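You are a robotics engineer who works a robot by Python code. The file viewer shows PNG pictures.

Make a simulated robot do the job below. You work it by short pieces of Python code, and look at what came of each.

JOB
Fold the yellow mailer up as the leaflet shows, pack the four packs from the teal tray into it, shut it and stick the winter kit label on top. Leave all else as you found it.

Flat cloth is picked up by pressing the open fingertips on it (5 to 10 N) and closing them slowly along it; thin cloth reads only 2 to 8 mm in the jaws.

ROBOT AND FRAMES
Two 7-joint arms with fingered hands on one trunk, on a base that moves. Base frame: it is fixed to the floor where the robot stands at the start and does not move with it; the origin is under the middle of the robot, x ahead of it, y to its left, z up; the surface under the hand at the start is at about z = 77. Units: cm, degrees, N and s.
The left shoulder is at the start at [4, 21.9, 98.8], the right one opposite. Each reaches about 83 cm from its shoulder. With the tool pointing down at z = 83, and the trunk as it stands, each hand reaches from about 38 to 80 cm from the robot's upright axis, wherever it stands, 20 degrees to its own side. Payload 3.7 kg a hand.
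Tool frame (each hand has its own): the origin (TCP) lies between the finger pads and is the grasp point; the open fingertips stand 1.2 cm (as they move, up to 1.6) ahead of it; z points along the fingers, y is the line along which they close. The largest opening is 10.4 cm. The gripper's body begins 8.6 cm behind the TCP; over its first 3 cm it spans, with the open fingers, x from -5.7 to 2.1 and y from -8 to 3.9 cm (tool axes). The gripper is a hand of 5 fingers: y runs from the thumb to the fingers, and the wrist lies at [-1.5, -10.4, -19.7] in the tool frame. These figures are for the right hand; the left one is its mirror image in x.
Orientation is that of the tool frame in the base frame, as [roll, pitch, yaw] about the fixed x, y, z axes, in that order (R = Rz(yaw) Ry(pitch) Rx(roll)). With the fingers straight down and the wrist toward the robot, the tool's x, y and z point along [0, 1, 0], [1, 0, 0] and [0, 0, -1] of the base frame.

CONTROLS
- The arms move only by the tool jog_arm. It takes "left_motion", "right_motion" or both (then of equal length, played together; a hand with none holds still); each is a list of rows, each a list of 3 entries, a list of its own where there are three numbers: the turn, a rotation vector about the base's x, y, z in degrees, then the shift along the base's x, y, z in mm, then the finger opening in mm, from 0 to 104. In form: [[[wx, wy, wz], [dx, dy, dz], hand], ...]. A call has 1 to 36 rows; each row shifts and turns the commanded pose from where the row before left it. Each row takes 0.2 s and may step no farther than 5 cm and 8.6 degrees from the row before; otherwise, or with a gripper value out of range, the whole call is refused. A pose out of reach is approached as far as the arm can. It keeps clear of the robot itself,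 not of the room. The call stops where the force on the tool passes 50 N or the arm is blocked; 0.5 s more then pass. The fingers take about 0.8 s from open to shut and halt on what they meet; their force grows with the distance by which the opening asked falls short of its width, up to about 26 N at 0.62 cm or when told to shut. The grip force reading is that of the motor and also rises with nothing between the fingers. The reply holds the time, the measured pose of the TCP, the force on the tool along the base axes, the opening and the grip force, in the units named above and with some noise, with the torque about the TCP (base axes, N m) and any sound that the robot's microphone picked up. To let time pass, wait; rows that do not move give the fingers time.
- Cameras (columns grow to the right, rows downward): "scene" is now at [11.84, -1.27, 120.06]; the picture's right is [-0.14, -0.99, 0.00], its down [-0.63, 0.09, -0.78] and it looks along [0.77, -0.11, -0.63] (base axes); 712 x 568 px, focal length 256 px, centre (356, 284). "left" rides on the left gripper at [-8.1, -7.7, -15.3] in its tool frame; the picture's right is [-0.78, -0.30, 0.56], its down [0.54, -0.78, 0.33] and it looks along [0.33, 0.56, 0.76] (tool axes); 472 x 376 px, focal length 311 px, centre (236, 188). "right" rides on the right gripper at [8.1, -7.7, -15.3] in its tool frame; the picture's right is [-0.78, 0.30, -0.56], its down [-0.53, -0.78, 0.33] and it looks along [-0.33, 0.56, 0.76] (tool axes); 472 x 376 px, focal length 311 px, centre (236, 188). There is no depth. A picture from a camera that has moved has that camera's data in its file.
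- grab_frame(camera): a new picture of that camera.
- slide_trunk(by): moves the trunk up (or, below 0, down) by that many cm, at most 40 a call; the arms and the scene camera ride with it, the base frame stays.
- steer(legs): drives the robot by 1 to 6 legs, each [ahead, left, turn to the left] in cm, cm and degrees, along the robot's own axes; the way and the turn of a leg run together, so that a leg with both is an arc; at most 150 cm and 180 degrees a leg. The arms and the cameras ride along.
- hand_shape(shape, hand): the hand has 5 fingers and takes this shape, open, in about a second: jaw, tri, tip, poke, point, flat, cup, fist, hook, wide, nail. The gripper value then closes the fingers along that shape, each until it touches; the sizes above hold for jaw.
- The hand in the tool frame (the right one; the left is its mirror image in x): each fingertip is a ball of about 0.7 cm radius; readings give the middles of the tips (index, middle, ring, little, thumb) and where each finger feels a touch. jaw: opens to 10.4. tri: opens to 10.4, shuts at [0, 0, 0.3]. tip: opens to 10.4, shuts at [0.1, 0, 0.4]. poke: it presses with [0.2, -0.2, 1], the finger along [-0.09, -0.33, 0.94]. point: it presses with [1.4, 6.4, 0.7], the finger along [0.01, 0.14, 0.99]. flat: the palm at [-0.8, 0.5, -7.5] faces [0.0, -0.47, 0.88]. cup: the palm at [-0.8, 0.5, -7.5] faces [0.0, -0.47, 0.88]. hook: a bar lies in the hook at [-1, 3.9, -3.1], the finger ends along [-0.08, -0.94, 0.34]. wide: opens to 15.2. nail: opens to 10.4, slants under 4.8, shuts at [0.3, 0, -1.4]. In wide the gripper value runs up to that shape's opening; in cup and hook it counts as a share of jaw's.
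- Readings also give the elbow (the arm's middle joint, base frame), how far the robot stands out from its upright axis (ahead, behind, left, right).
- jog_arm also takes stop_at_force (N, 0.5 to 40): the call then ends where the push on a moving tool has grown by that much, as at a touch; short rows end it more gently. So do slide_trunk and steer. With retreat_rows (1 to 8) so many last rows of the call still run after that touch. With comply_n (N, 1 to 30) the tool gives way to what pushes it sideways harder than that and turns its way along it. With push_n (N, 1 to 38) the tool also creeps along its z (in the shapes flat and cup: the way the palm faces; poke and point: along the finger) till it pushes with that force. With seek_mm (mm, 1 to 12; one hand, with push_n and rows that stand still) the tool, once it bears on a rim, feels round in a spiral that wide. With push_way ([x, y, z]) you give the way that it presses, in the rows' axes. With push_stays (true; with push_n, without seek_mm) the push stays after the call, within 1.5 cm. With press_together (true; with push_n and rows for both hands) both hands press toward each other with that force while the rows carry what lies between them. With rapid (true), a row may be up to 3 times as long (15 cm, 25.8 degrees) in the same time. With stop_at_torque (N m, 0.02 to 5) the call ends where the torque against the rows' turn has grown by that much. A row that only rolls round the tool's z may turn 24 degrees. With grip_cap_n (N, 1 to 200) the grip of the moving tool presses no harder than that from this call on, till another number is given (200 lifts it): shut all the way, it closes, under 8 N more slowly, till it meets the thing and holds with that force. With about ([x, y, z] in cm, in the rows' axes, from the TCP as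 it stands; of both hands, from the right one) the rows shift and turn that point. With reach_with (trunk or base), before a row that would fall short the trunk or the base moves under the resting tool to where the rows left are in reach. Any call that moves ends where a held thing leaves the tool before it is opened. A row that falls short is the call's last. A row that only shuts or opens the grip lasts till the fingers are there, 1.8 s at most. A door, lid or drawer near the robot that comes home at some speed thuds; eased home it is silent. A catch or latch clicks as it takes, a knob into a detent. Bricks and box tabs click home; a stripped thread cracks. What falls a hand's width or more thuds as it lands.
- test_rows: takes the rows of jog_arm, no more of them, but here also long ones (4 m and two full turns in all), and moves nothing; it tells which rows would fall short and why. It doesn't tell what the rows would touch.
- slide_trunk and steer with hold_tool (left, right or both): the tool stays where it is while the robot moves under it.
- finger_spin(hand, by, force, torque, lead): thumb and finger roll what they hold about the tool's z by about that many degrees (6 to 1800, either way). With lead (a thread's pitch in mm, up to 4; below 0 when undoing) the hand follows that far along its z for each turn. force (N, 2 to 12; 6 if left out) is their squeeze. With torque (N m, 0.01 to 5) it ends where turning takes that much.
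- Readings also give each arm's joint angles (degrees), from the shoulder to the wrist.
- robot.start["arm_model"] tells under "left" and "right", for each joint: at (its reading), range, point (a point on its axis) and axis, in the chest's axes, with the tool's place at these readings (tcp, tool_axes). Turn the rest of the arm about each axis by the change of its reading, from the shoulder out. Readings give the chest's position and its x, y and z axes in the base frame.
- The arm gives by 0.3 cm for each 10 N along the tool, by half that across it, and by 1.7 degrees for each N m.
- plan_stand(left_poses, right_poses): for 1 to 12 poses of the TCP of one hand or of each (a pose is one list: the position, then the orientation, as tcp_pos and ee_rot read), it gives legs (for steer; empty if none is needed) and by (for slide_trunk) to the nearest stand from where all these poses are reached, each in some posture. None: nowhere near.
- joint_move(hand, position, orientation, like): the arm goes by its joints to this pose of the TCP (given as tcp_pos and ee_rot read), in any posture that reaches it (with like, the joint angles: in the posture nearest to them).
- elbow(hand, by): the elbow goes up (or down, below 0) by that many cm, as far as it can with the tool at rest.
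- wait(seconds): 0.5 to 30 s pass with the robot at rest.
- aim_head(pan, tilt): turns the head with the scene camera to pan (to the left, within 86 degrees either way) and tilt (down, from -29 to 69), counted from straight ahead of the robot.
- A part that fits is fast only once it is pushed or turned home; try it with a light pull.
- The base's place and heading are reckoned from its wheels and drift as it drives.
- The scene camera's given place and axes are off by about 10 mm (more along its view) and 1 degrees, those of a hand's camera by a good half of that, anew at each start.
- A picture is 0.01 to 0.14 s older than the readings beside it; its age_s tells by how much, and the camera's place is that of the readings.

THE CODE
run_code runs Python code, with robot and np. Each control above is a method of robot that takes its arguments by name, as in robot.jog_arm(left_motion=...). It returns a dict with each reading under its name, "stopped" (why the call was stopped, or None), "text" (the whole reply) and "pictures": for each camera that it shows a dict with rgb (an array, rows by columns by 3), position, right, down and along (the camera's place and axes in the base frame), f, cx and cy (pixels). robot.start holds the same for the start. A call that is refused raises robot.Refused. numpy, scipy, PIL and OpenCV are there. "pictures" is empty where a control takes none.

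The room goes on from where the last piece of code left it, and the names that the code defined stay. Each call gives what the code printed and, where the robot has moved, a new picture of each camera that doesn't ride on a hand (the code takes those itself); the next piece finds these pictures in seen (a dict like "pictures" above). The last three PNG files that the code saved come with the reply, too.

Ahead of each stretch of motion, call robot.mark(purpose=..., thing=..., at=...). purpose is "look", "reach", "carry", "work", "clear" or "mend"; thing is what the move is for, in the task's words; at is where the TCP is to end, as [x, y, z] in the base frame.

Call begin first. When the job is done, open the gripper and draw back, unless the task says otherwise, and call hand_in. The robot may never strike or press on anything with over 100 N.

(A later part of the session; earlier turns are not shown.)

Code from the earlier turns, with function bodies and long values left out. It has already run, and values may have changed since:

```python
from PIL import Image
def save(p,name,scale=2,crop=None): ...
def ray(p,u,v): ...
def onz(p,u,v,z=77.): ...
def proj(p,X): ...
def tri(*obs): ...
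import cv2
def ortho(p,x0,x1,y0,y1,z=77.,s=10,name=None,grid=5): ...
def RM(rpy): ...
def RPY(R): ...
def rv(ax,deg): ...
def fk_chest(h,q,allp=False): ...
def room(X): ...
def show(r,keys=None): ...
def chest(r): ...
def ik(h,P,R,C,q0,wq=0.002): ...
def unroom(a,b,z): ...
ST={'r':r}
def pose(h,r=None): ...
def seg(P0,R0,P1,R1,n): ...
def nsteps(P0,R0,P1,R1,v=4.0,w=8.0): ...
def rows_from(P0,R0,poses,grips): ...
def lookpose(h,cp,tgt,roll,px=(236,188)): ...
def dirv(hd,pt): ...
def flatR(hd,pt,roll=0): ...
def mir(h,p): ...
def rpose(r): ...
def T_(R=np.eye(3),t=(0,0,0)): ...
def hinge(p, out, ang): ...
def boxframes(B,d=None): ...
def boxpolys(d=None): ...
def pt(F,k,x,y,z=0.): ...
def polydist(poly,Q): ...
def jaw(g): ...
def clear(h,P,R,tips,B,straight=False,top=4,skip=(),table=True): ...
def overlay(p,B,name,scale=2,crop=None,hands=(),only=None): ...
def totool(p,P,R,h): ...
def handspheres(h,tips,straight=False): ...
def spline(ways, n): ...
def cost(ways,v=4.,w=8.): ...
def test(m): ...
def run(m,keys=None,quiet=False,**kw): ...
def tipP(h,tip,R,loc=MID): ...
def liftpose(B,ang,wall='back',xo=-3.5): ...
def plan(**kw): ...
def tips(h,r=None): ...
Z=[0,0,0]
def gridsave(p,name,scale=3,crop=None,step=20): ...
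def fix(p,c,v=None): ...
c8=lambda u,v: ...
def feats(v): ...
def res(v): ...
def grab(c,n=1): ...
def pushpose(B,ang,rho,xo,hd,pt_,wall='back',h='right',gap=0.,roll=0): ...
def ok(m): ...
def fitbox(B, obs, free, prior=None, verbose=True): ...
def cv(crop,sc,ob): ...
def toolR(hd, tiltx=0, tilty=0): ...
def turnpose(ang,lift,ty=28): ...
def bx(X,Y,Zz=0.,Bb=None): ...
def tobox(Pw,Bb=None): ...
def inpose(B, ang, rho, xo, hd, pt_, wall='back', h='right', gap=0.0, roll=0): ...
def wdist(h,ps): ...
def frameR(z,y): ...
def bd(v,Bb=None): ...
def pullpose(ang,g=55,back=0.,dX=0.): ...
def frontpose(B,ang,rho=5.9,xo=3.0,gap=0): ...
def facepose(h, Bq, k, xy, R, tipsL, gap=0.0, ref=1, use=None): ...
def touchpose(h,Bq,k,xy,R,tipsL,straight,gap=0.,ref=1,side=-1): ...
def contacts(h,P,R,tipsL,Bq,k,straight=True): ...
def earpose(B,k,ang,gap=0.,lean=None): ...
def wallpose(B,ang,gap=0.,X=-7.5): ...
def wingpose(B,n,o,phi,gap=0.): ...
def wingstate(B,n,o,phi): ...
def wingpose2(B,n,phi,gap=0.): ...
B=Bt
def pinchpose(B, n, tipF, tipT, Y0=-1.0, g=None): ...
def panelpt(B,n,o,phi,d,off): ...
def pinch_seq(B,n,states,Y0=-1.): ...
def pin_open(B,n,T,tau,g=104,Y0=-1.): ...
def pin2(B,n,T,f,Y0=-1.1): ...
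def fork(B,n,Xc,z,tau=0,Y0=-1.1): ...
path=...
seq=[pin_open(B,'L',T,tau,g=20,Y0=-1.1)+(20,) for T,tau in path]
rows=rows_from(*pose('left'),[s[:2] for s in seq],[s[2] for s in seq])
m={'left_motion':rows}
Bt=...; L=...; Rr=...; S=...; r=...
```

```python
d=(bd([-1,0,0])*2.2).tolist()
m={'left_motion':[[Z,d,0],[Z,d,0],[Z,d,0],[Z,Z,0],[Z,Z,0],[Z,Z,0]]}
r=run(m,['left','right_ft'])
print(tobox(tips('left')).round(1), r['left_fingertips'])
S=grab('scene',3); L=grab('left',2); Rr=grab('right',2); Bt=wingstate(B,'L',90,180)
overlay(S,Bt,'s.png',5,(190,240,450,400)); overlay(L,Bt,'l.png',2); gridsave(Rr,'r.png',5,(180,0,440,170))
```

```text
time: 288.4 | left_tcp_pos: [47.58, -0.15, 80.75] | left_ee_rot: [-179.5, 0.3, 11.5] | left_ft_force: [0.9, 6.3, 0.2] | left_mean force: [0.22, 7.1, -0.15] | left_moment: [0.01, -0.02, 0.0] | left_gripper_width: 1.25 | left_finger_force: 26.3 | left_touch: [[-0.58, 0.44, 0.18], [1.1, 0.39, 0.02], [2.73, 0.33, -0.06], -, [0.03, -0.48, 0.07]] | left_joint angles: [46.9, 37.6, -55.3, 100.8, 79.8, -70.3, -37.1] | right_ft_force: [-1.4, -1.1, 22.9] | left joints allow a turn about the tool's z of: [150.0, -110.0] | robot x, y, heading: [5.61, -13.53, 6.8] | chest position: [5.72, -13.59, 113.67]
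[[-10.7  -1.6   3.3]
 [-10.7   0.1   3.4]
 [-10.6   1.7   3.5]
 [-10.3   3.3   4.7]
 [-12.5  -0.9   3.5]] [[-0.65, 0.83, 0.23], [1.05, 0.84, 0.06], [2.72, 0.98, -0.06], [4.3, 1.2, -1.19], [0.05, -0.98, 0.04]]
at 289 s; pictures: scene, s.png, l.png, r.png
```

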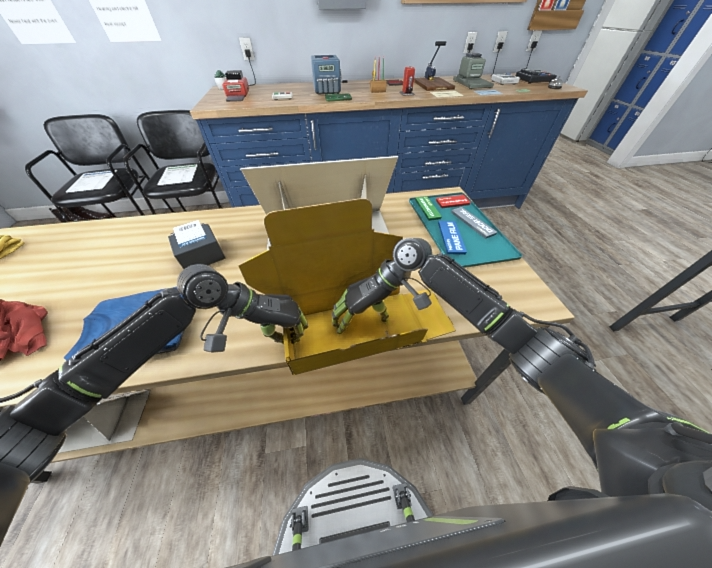

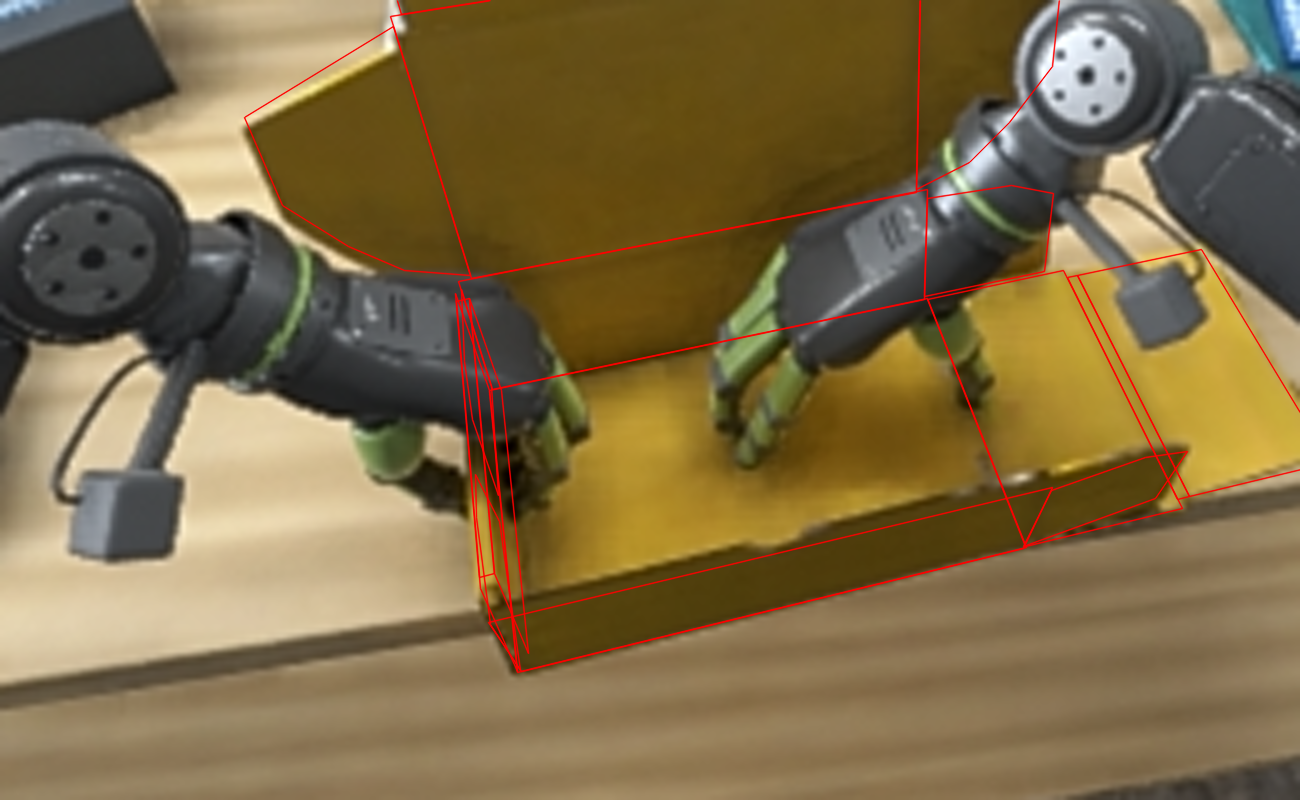

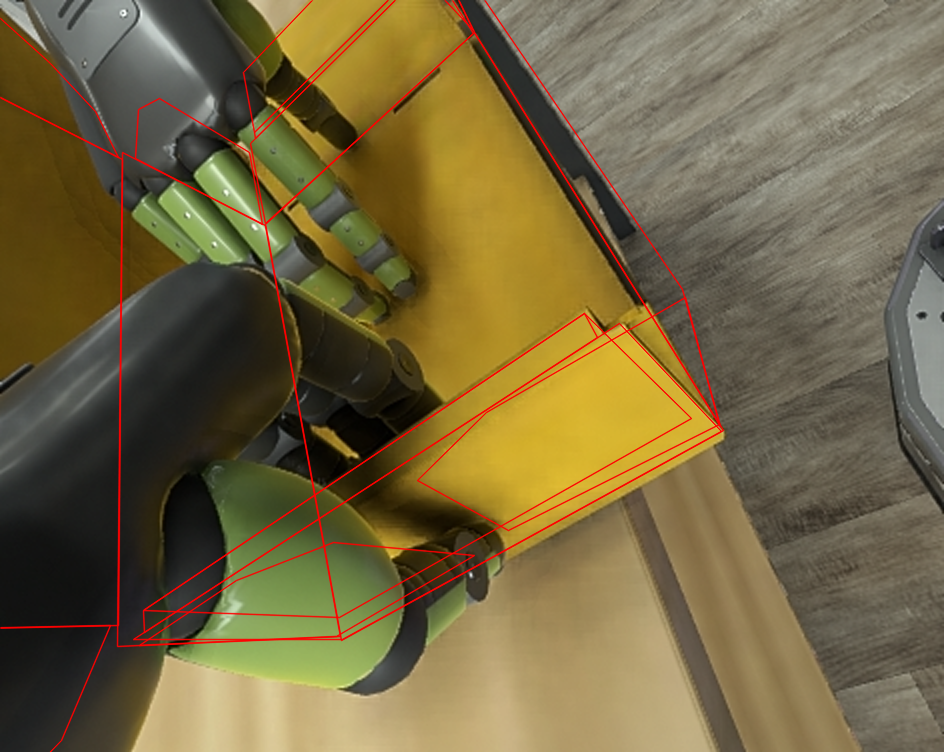

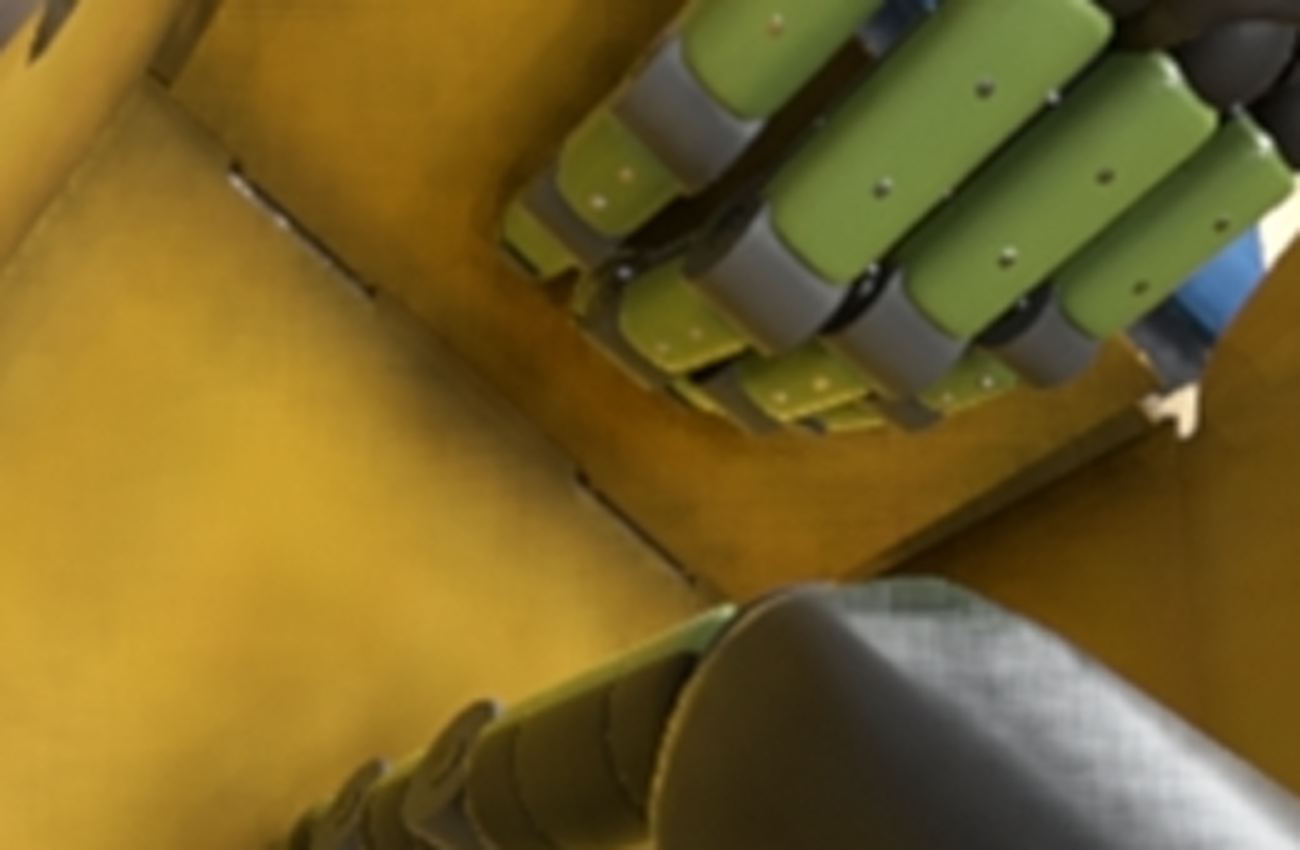

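```python
print(r['text']); print([k for k in r.keys()])
obs=[(L,cv((0,0),2,{('outL',-7.75,8.05):(622,322),('base',-11.95,-7.8):(724,436)}))]
gridsave(L,'l.png',8,(260,120,400,240))
overlay(Rr,Bt,'r.png',5,(180,0,440,170))
```

```text
time: 288.4
left_tcp_pos: [47.58, -0.15, 80.75]
left_ee_rot: [-179.5, 0.3, 11.5]
left_ft_force: [0.9, 6.3, 0.2]
left_mean force: [0.22, 7.1, -0.15]
left_moment: [0.01, -0.02, 0.0]
left_gripper_width: 1.25
left_finger_force: 26.3
left_shape: jaw
left_fingertips: [[-0.65, 0.83, 0.23], [1.05, 0.84, 0.06], [2.72, 0.98, -0.06], [4.3, 1.2, -1.19], [0.05, -0.98, 0.04]]
left_touch: [[-0.58, 0.44, 0.18], [1.1, 0.39, 0.02], [2.73, 0.33, -0.06], -, [0.03, -0.48, 0.07]]
left_joint angles: [46.9, 37.6, -55.3, 100.8, 79.8, -70.3, -37.1]
left_elbow: [24.75, 28.93, 96.51]
right_tcp_pos: [52.39, -17.11, 78.24]
right_ee_rot: [178.2, 0.4, -168.7]
right_ft_force: [-1.4, -1.1, 22.9]
right_mean force: [-1.26, -1.24, 22.49]
right_still pressing with: 22
right_moment: [-0.18, -0.09, 0.05]
right_gripper_width: 9.42
right_finger_force: 0.1
right_shape: jaw
right_fingertips: [[0.6, 5.74, 0.26], [-1.14, 5.83, 0.35], [-2.8, 6.02, 0.1], [-4.33, 5.62, -1.89], [-0.03, -5.9, 0.05]]
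right_touch: [-, [-0.96, 6.24, 1.1], -, -, [0.39, -6.61, 0.69]]
right_joint angles: [41.0, 28.1, -42.7, 86.9, 79.0, -80.6, -58.3]
right_elbow: [33.75, -46.38, 93.0]
left joints allow a turn about the tool's z of: [150.0, -110.0]
trunk travel left (down, up): [-37.3, 9.8]
robot x, y, heading: [5.61, -13.53, 6.8]
stands out: [53.4, 36.1, 47.9, 43.4]
chest position: [5.72, -13.59, 113.67]
chest axes: [[0.9931, 0.1175, 0.0001], [-0.1175, 0.9931, -0.0015], [-0.0003, 0.0015, 1.0]]
head pan, tilt: [-10.1, 48.1]
['stopped', 'text', 'time', 'left_tcp_pos', 'left_ee_rot', 'left_ft_force', 'left_mean force', 'left_moment', 'left_gripper_width', 'left_finger_force', 'left_shape', 'left_fingertips', 'left_touch', 'left_joint angles', 'left_elbow', 'right_tcp_pos', 'right_ee_rot', 'right_ft_force', 'right_mean force', 'right_still pressing with', 'right_moment', 'right_gripper_width', 'right_finger_force', 'right_shape', 'right_fingertips', 'right_touch', 'right_joint angles', 'right_elbow', "left joints allow a turn about the tool's z of", 'trunk travel left (down, up)', 'robot x, y, heading', 'stands out', 'chest position', 'chest axes', 'head pan, tilt', 'pictures']
at 289 s; pictures: l.png, r.png
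```

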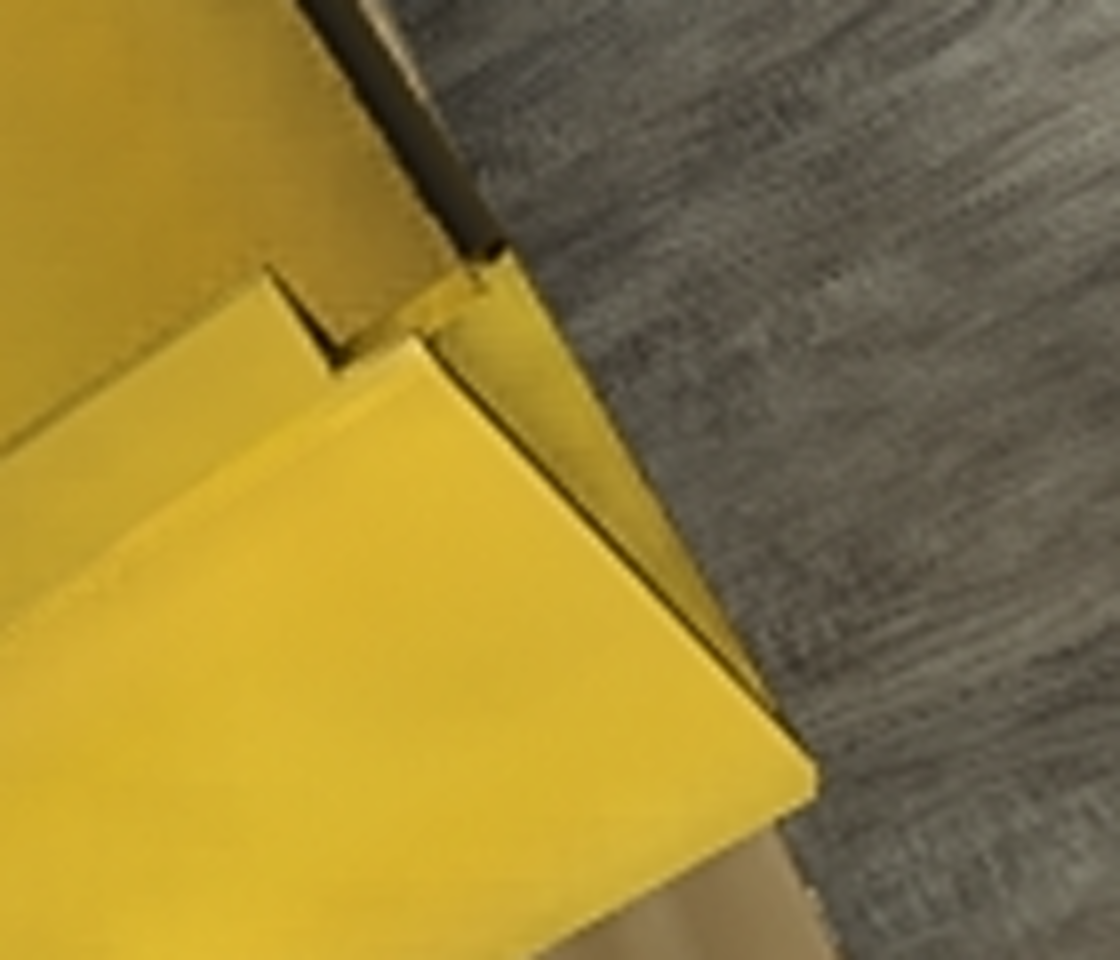

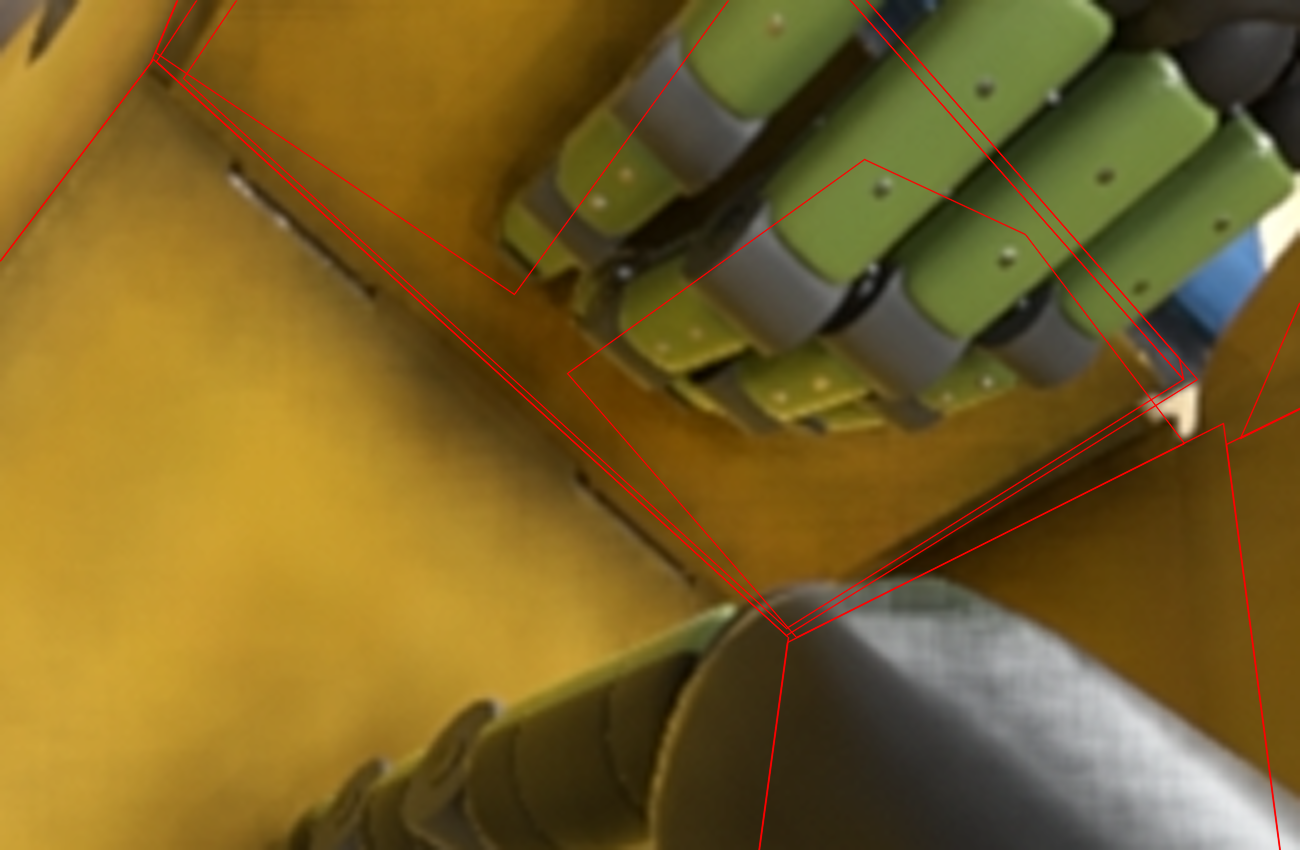

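```python
d=(bd([1,0,0])*1.5).tolist()
m={'left_motion':[[Z,d,16],[Z,d,24],[Z,Z,24],[Z,Z,24]]}
r=run(m,['left','right_ft'])
print(tobox(tips('left')).round(1), r['left_fingertips'])
S=grab('scene',3); L=grab('left',2); Rr=grab('right',2); Bt=wingstate(B,'L',90,180)
overlay(S,Bt,'s.png',5,(190,240,450,400)); overlay(L,Bt,'l.png',2); gridsave(Rr,'r.png',5,(180,0,440,170))
```

```text
time: 292.8 | left_tcp_pos: [47.7, -0.71, 80.84] | left_ee_rot: [-179.8, 0.0, 11.5] | left_ft_force: [-0.3, 2.0, 0.4] | left_mean force: [0.17, -0.12, 0.5] | left_moment: [-0.01, -0.03, -0.02] | left_gripper_width: 2.74 | left_finger_force: 19.7 | left_touch: [-, [1.08, 1.48, 0.59], [2.69, 1.26, 0.15], -, [0.01, -1.27, 0.22]] | left_joint angles: [47.1, 37.1, -55.4, 100.8, 79.6, -70.2, -36.8] | right_ft_force: [-1.8, -0.1, 21.5] | left joints allow a turn about the tool's z of: [150.0, -110.0] | robot x, y, heading: [5.61, -13.54, 6.8] | chest position: [5.7, -13.7, 113.55]
[[ -8.7  -1.6   3.3]
 [ -8.9   0.2   3.1]
 [ -9.1   1.7   3.6]
 [ -8.9   3.2   4.8]
 [-12.7  -1.    3.4]] [[-0.59, 2.27, 0.32], [1.12, 2.1, 0.45], [2.68, 1.88, 0.02], [4.21, 2.05, -1.21], [0.01, -1.77, 0.19]]
at 294 s; pictures: scene, s.png, l.png, r.png
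```

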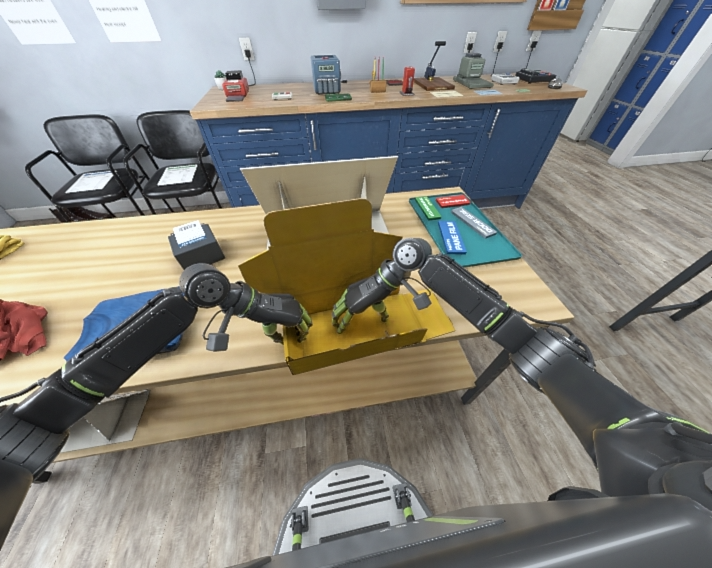

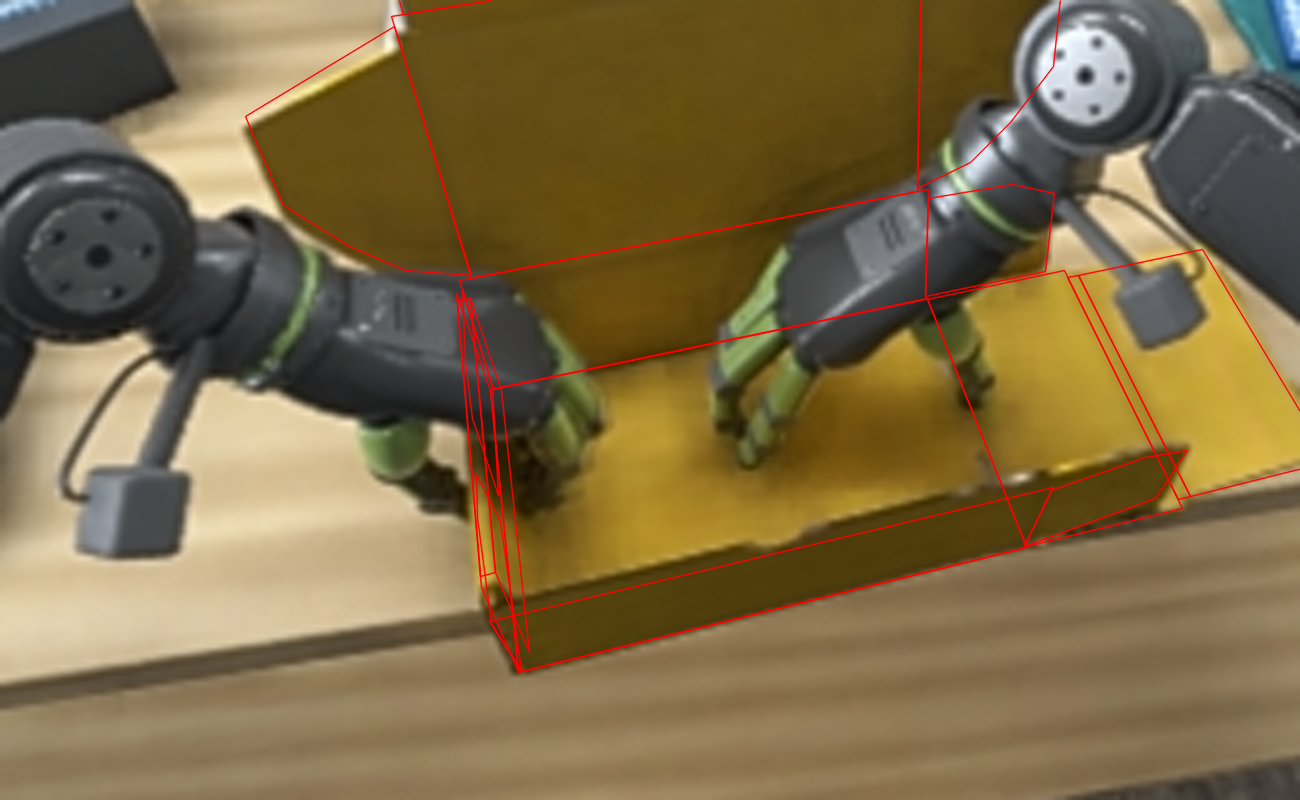

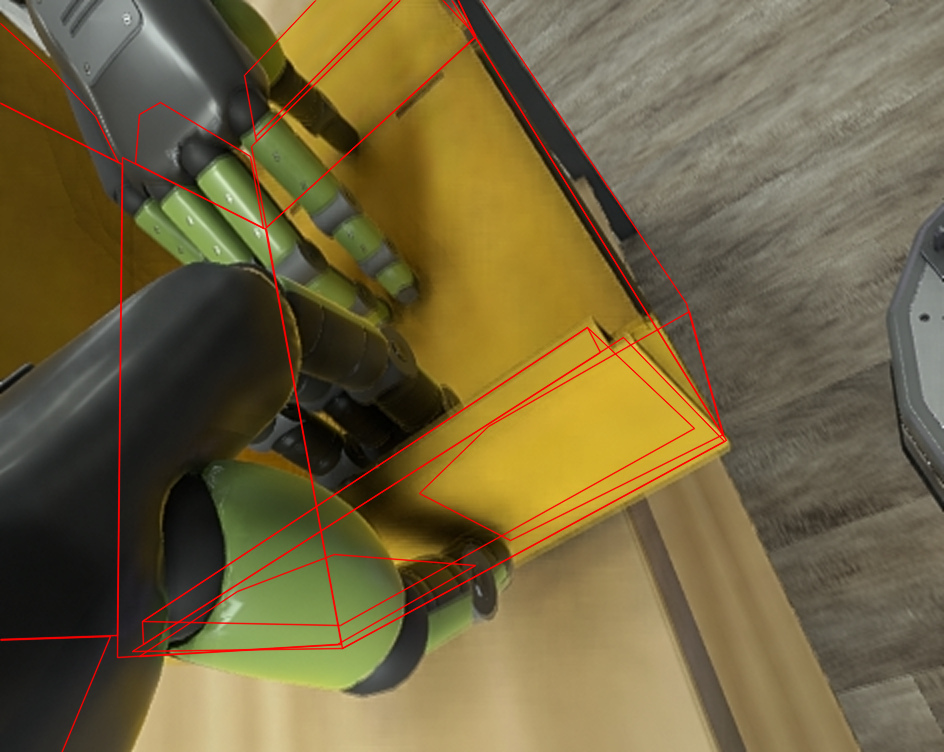

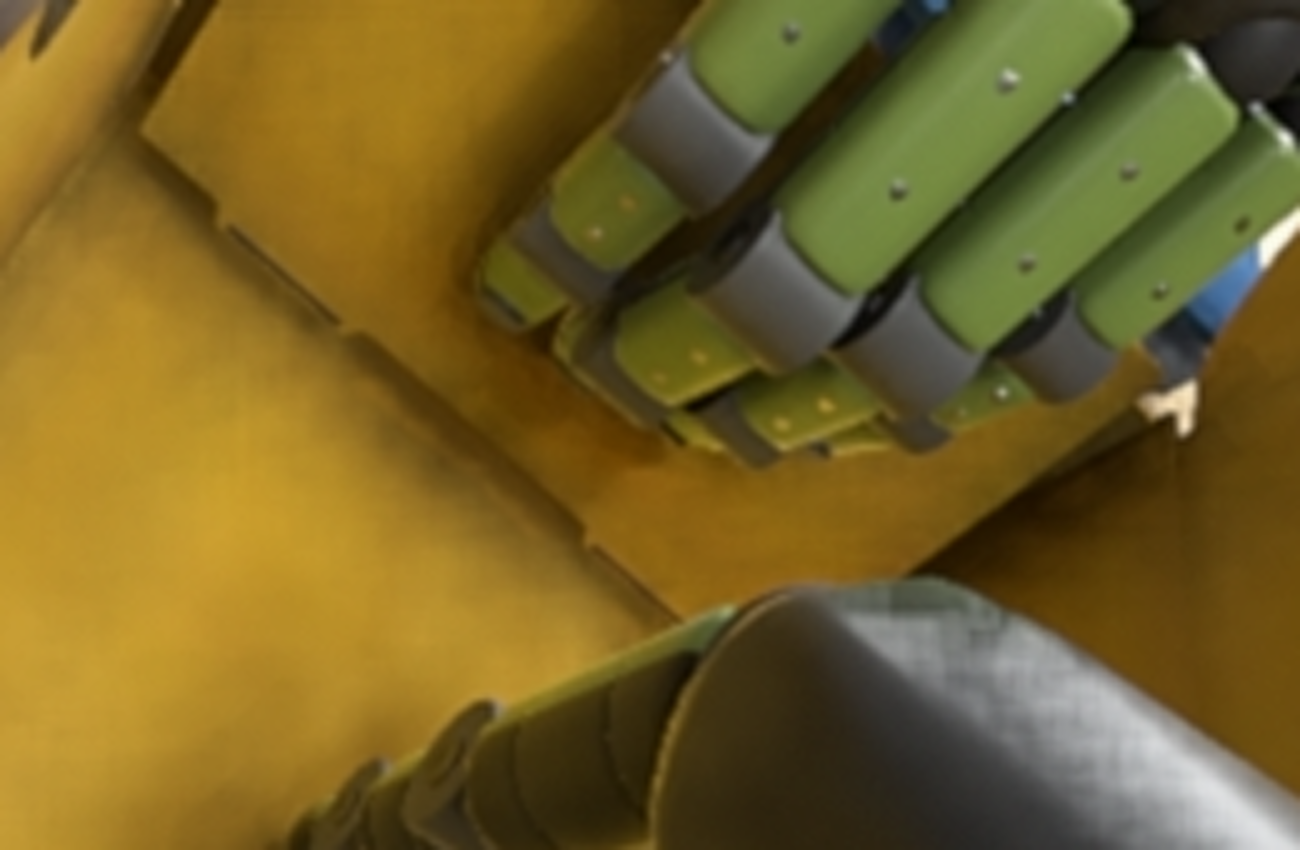

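```python
robot.mark(purpose='work',thing='left side wall: push the tabs home',at=bx(-11.4,-1.1,2.4).round(1).tolist())
o=bd([-1,0,0]); 
m={'left_motion':[[Z,(o*1+[0,0,-5]).tolist(),12],[Z,(o*2+[0,0,-4]).tolist(),0],[Z,Z,0],[Z,Z,0],[Z,(-o*1+[0,0,-2]).tolist(),0],[Z,(-o*1+[0,0,-1]).tolist(),0],[Z,Z,0],[Z,Z,0]]}
r=run(m,['left','right_ft'])
print(tobox(tips('left')).round(1), r['left_fingertips'])
S=grab('scene',3); L=grab('left',2); Rr=grab('right',2); Bt=wingstate(B,'L',90,180)
overlay(S,Bt,'s.png',5,(190,240,450,400)); overlay(L,Bt,'l.png',2); gridsave(Rr,'r.png',5,(180,0,440,170))
```

```text
time: 295.9 | left_tcp_pos: [47.57, 0.14, 80.23] | left_ee_rot: [-179.7, -0.1, 11.5] | left_ft_force: [-4.7, 15.5, 15.7] | left_mean force: [-4.59, 15.12, 15.22] | left_moment: [0.06, 0.02, -0.08] | left_gripper_width: 1.63 | left_finger_force: 25.8 | left_touch: [[-0.47, 0.54, 0.15], [1.09, 0.57, 0.21], [2.74, 0.6, -0.02], -, [-0.2, -0.26, 0.07]] | left_joint angles: [46.4, 37.6, -55.3, 100.3, 79.5, -69.7, -37.9] | right_ft_force: [1.5, -3.7, 20.2] | left joints allow a turn about the tool's z of: [150.0, -130.0] | robot x, y, heading: [5.61, -13.53, 6.9] | chest position: [5.59, -13.46, 113.71]
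[[-10.7  -1.4   2.9]
 [-10.7   0.2   2.8]
 [-10.7   1.9   3. ]
 [-10.4   3.4   4.1]
 [-12.6  -1.1   2.9]] [[-0.47, 1.15, 0.09], [1.09, 1.17, 0.19], [2.85, 1.11, -0.05], [4.29, 1.45, -1.13], [-0.11, -0.74, 0.06]]
at 297 s; pictures: scene, s.png, l.png, r.png
```

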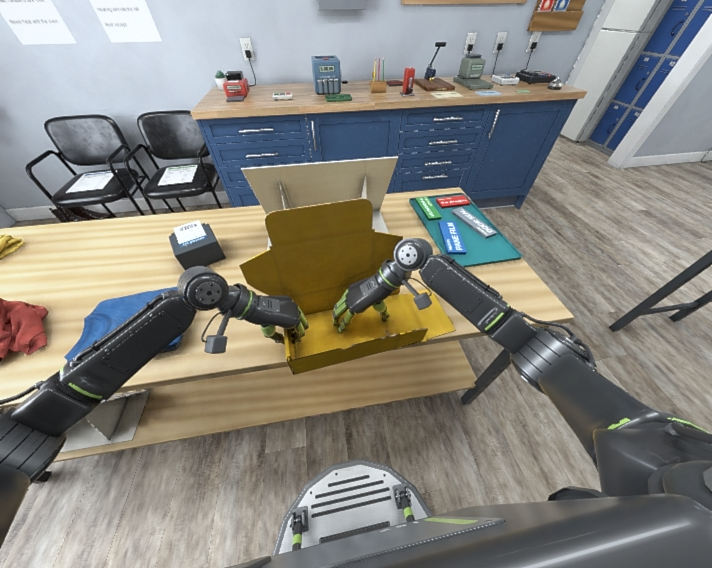

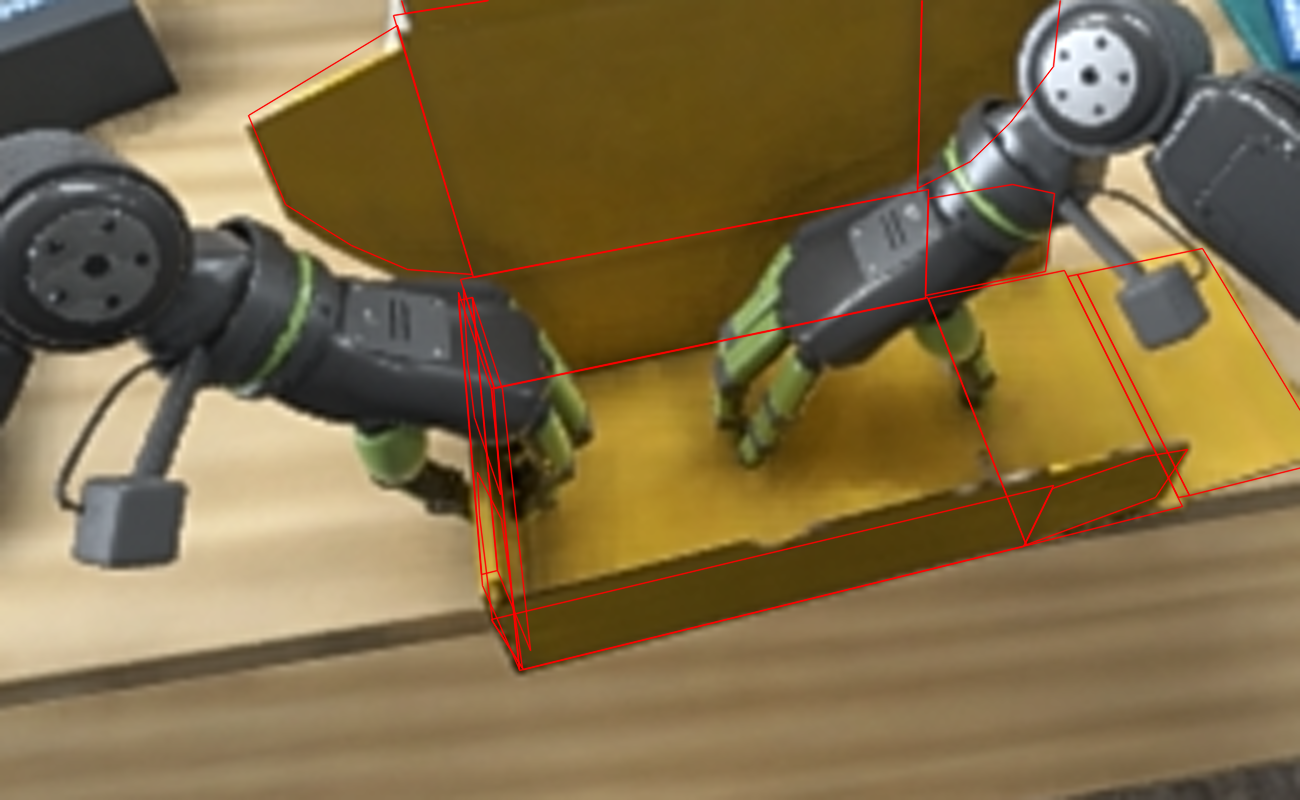

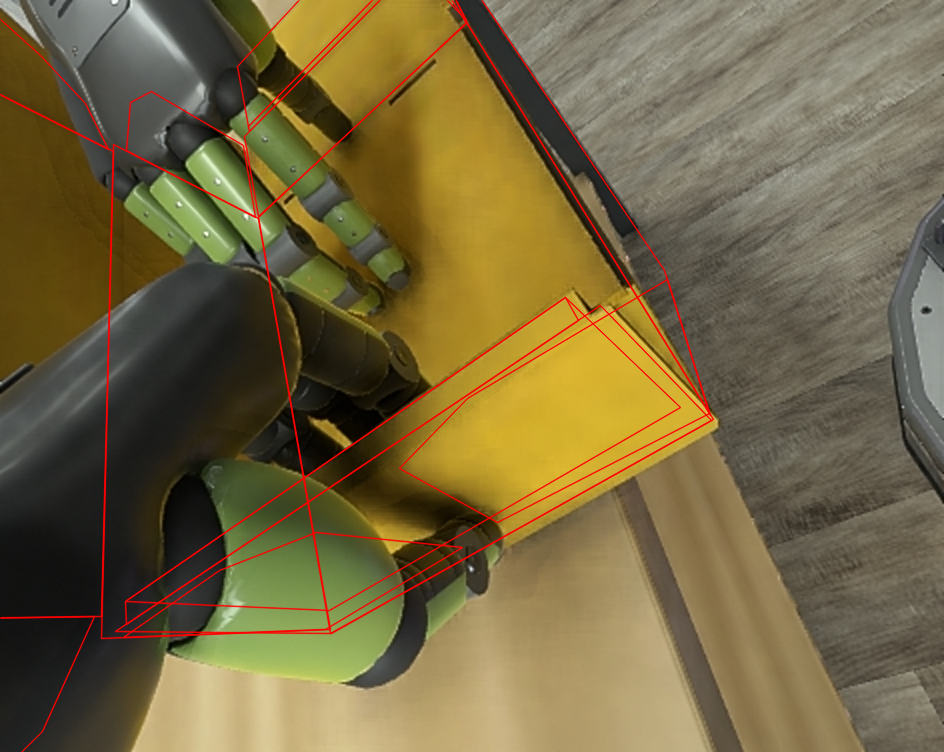

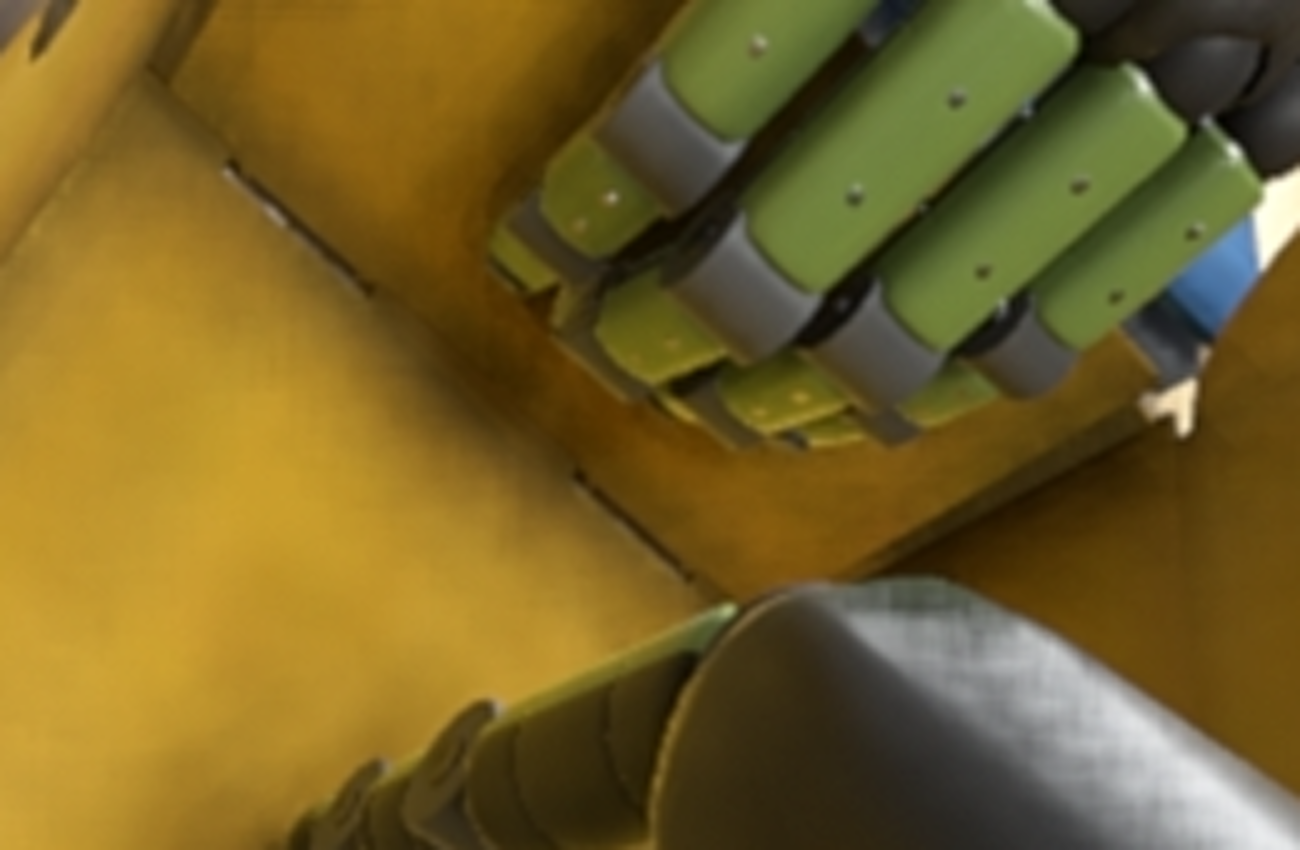

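```python
Rr=grab('right',12)
def enh(p,name,sc,crop,lo=2,hi=98,gray=False):
    im=np.asarray(p['rgb']).astype(np.float32)[crop[1]:crop[3],crop[0]:crop[2]]
    im=cv2.resize(im,None,fx=sc,fy=sc,interpolation=cv2.INTER_CUBIC)
    if gray: im=im.mean(2)
    a,b=np.percentile(im,lo,axis=(0,1)),np.percentile(im,hi,axis=(0,1))
    Image.fromarray(np.clip((im-a)/(b-a)*255,0,255).astype(np.uint8)).save(name)
enh(Rr,'r.png',14,(200,0,280,75),gray=True); enh(Rr,'r2.png',14,(275,70,355,135),gray=True)
print(tobox(Rr['position']))
for uv in [(180+232/5,170/5),(180+372/5,295/5),(180+578/5,475/5),(180+692/5,580/5),(180+168/5,88/5)]:
    print(tobox(onz(Rr,*uv,77.35)).round(2))
```

```text
[13.39 -7.12 14.71]
[-10.8   -5.97   0.1 ]
[-10.84  -2.95   0.1 ]
[-11.     1.95   0.1 ]
[-10.96   4.98   0.1 ]
[-11.33  -7.49   0.1 ]
at 300 s; pictures: r.png, r2.png
```

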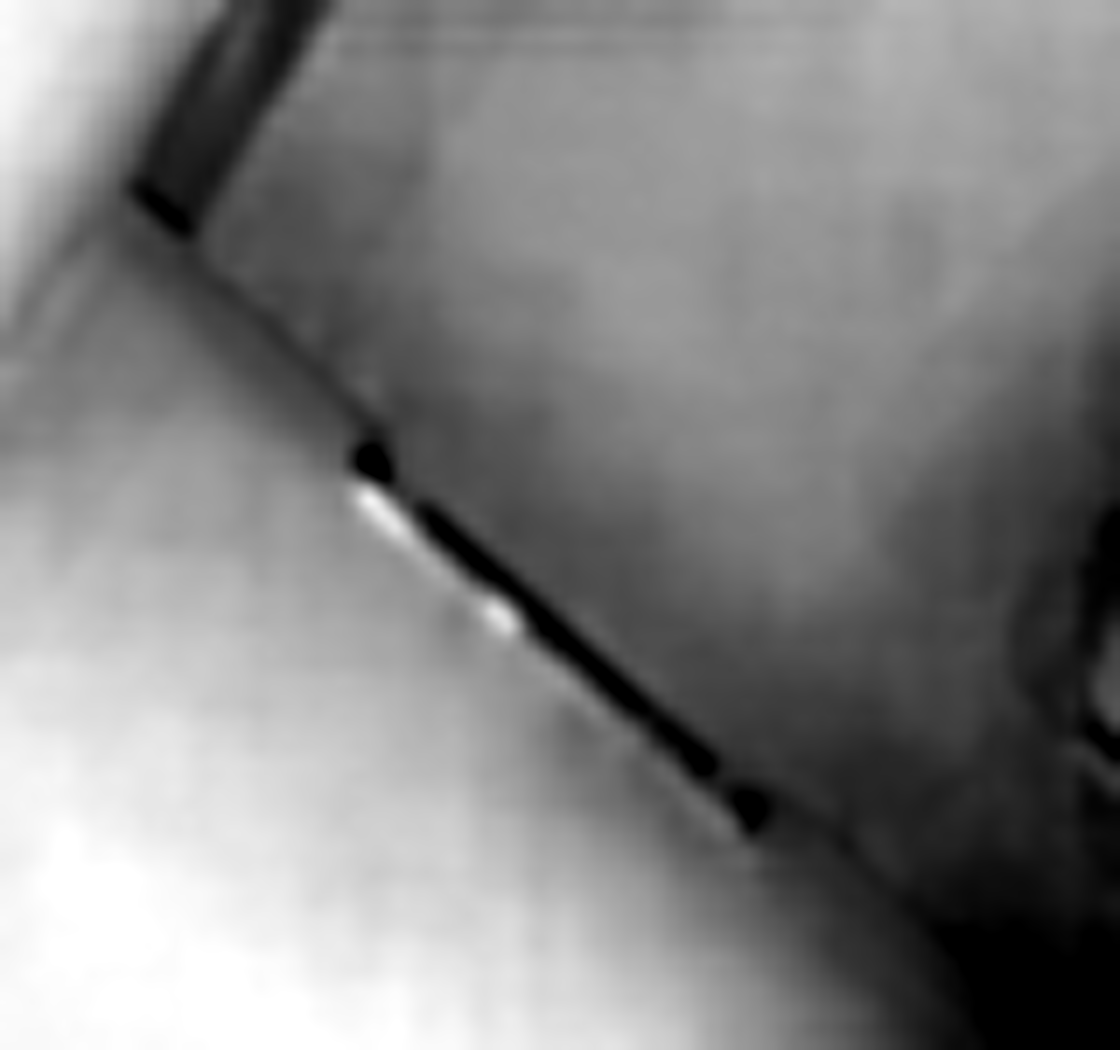

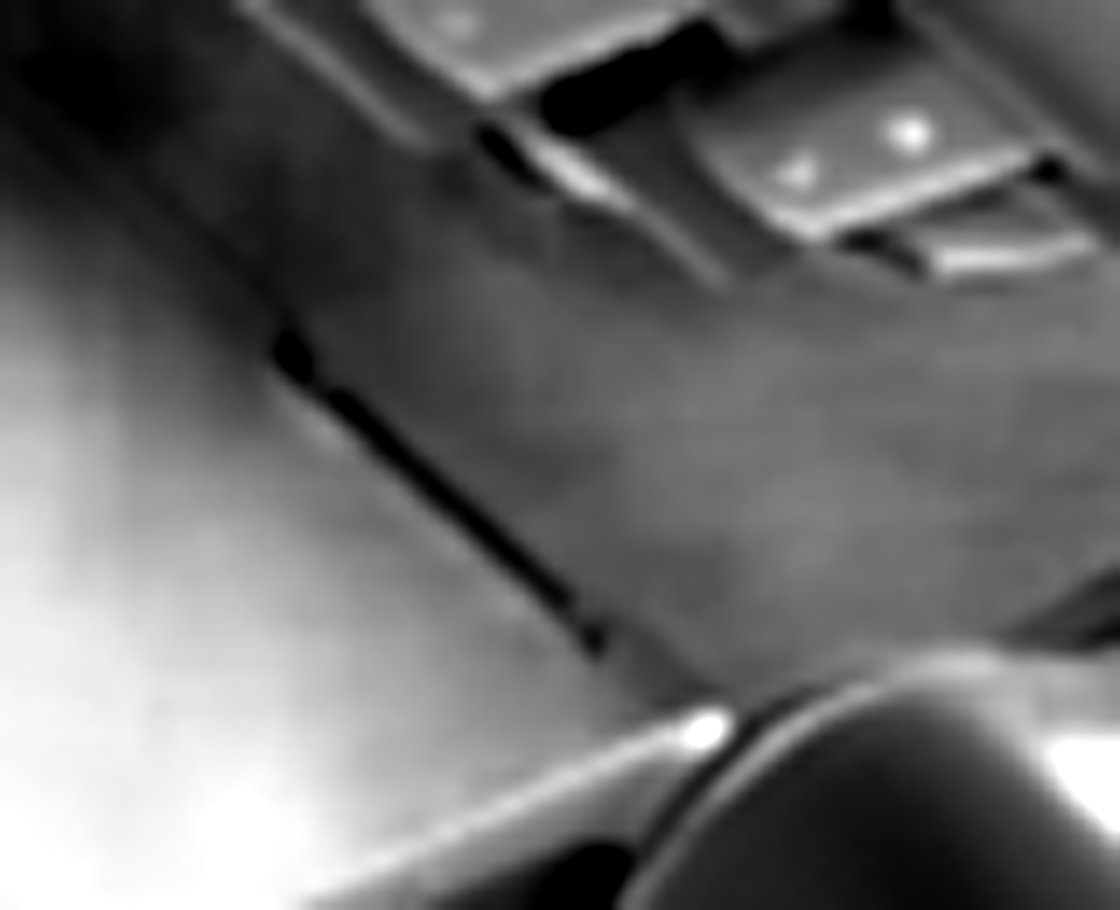

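```python
o=bd([-1,0,0]); 
for k in range(2):
    m={'left_motion':[[Z,(o*2.5+np.array([-0.2,0,1.5])).tolist(),0],[Z,Z,0],[Z,Z,0]]}
    r=run(m,['left_tcp','left_mean','left_grip','left_touch','right_mean'])
L=grab('left',2); Rr=grab('right',4); overlay(L,Bt,'l.png',2); gridsave(Rr,'r.png',5,(180,0,440,170))
```

```text
time: 303.2 | left_tcp_pos: [47.57, 0.15, 80.23] | left_mean force: [-4.75, 12.54, 14.77] | left_gripper_width: 1.62 | left_touch: [[-0.46, 0.63, 0.14], [1.17, 0.63, 0.18], [2.77, 0.54, -0.1], -, [-0.09, -0.28, 0.13]] | right_mean force: [2.66, -2.86, 22.5] | left joints allow a turn about the tool's z of: [150.0, -130.0] | robot x, y, heading: [5.61, -13.53, 6.8] | chest position: [5.61, -13.51, 113.71]
time: 304.1 | left_tcp_pos: [47.6, 0.18, 80.4] | left_mean force: [-1.66, 7.1, 10.22] | left_gripper_width: 1.58 | left_touch: [[-0.59, 0.74, 0.22], [1.04, 0.69, 0.19], [2.71, 0.7, -0.08], -, [-0.16, -0.08, 0.01]] | right_mean force: [1.69, -2.12, 23.26] | left joints allow a turn about the tool's z of: [150.0, -110.0] | robot x, y, heading: [5.61, -13.54, 6.8] | chest position: [5.6, -13.55, 113.6]
at 305 s; pictures: scene, l.png, r.png
```

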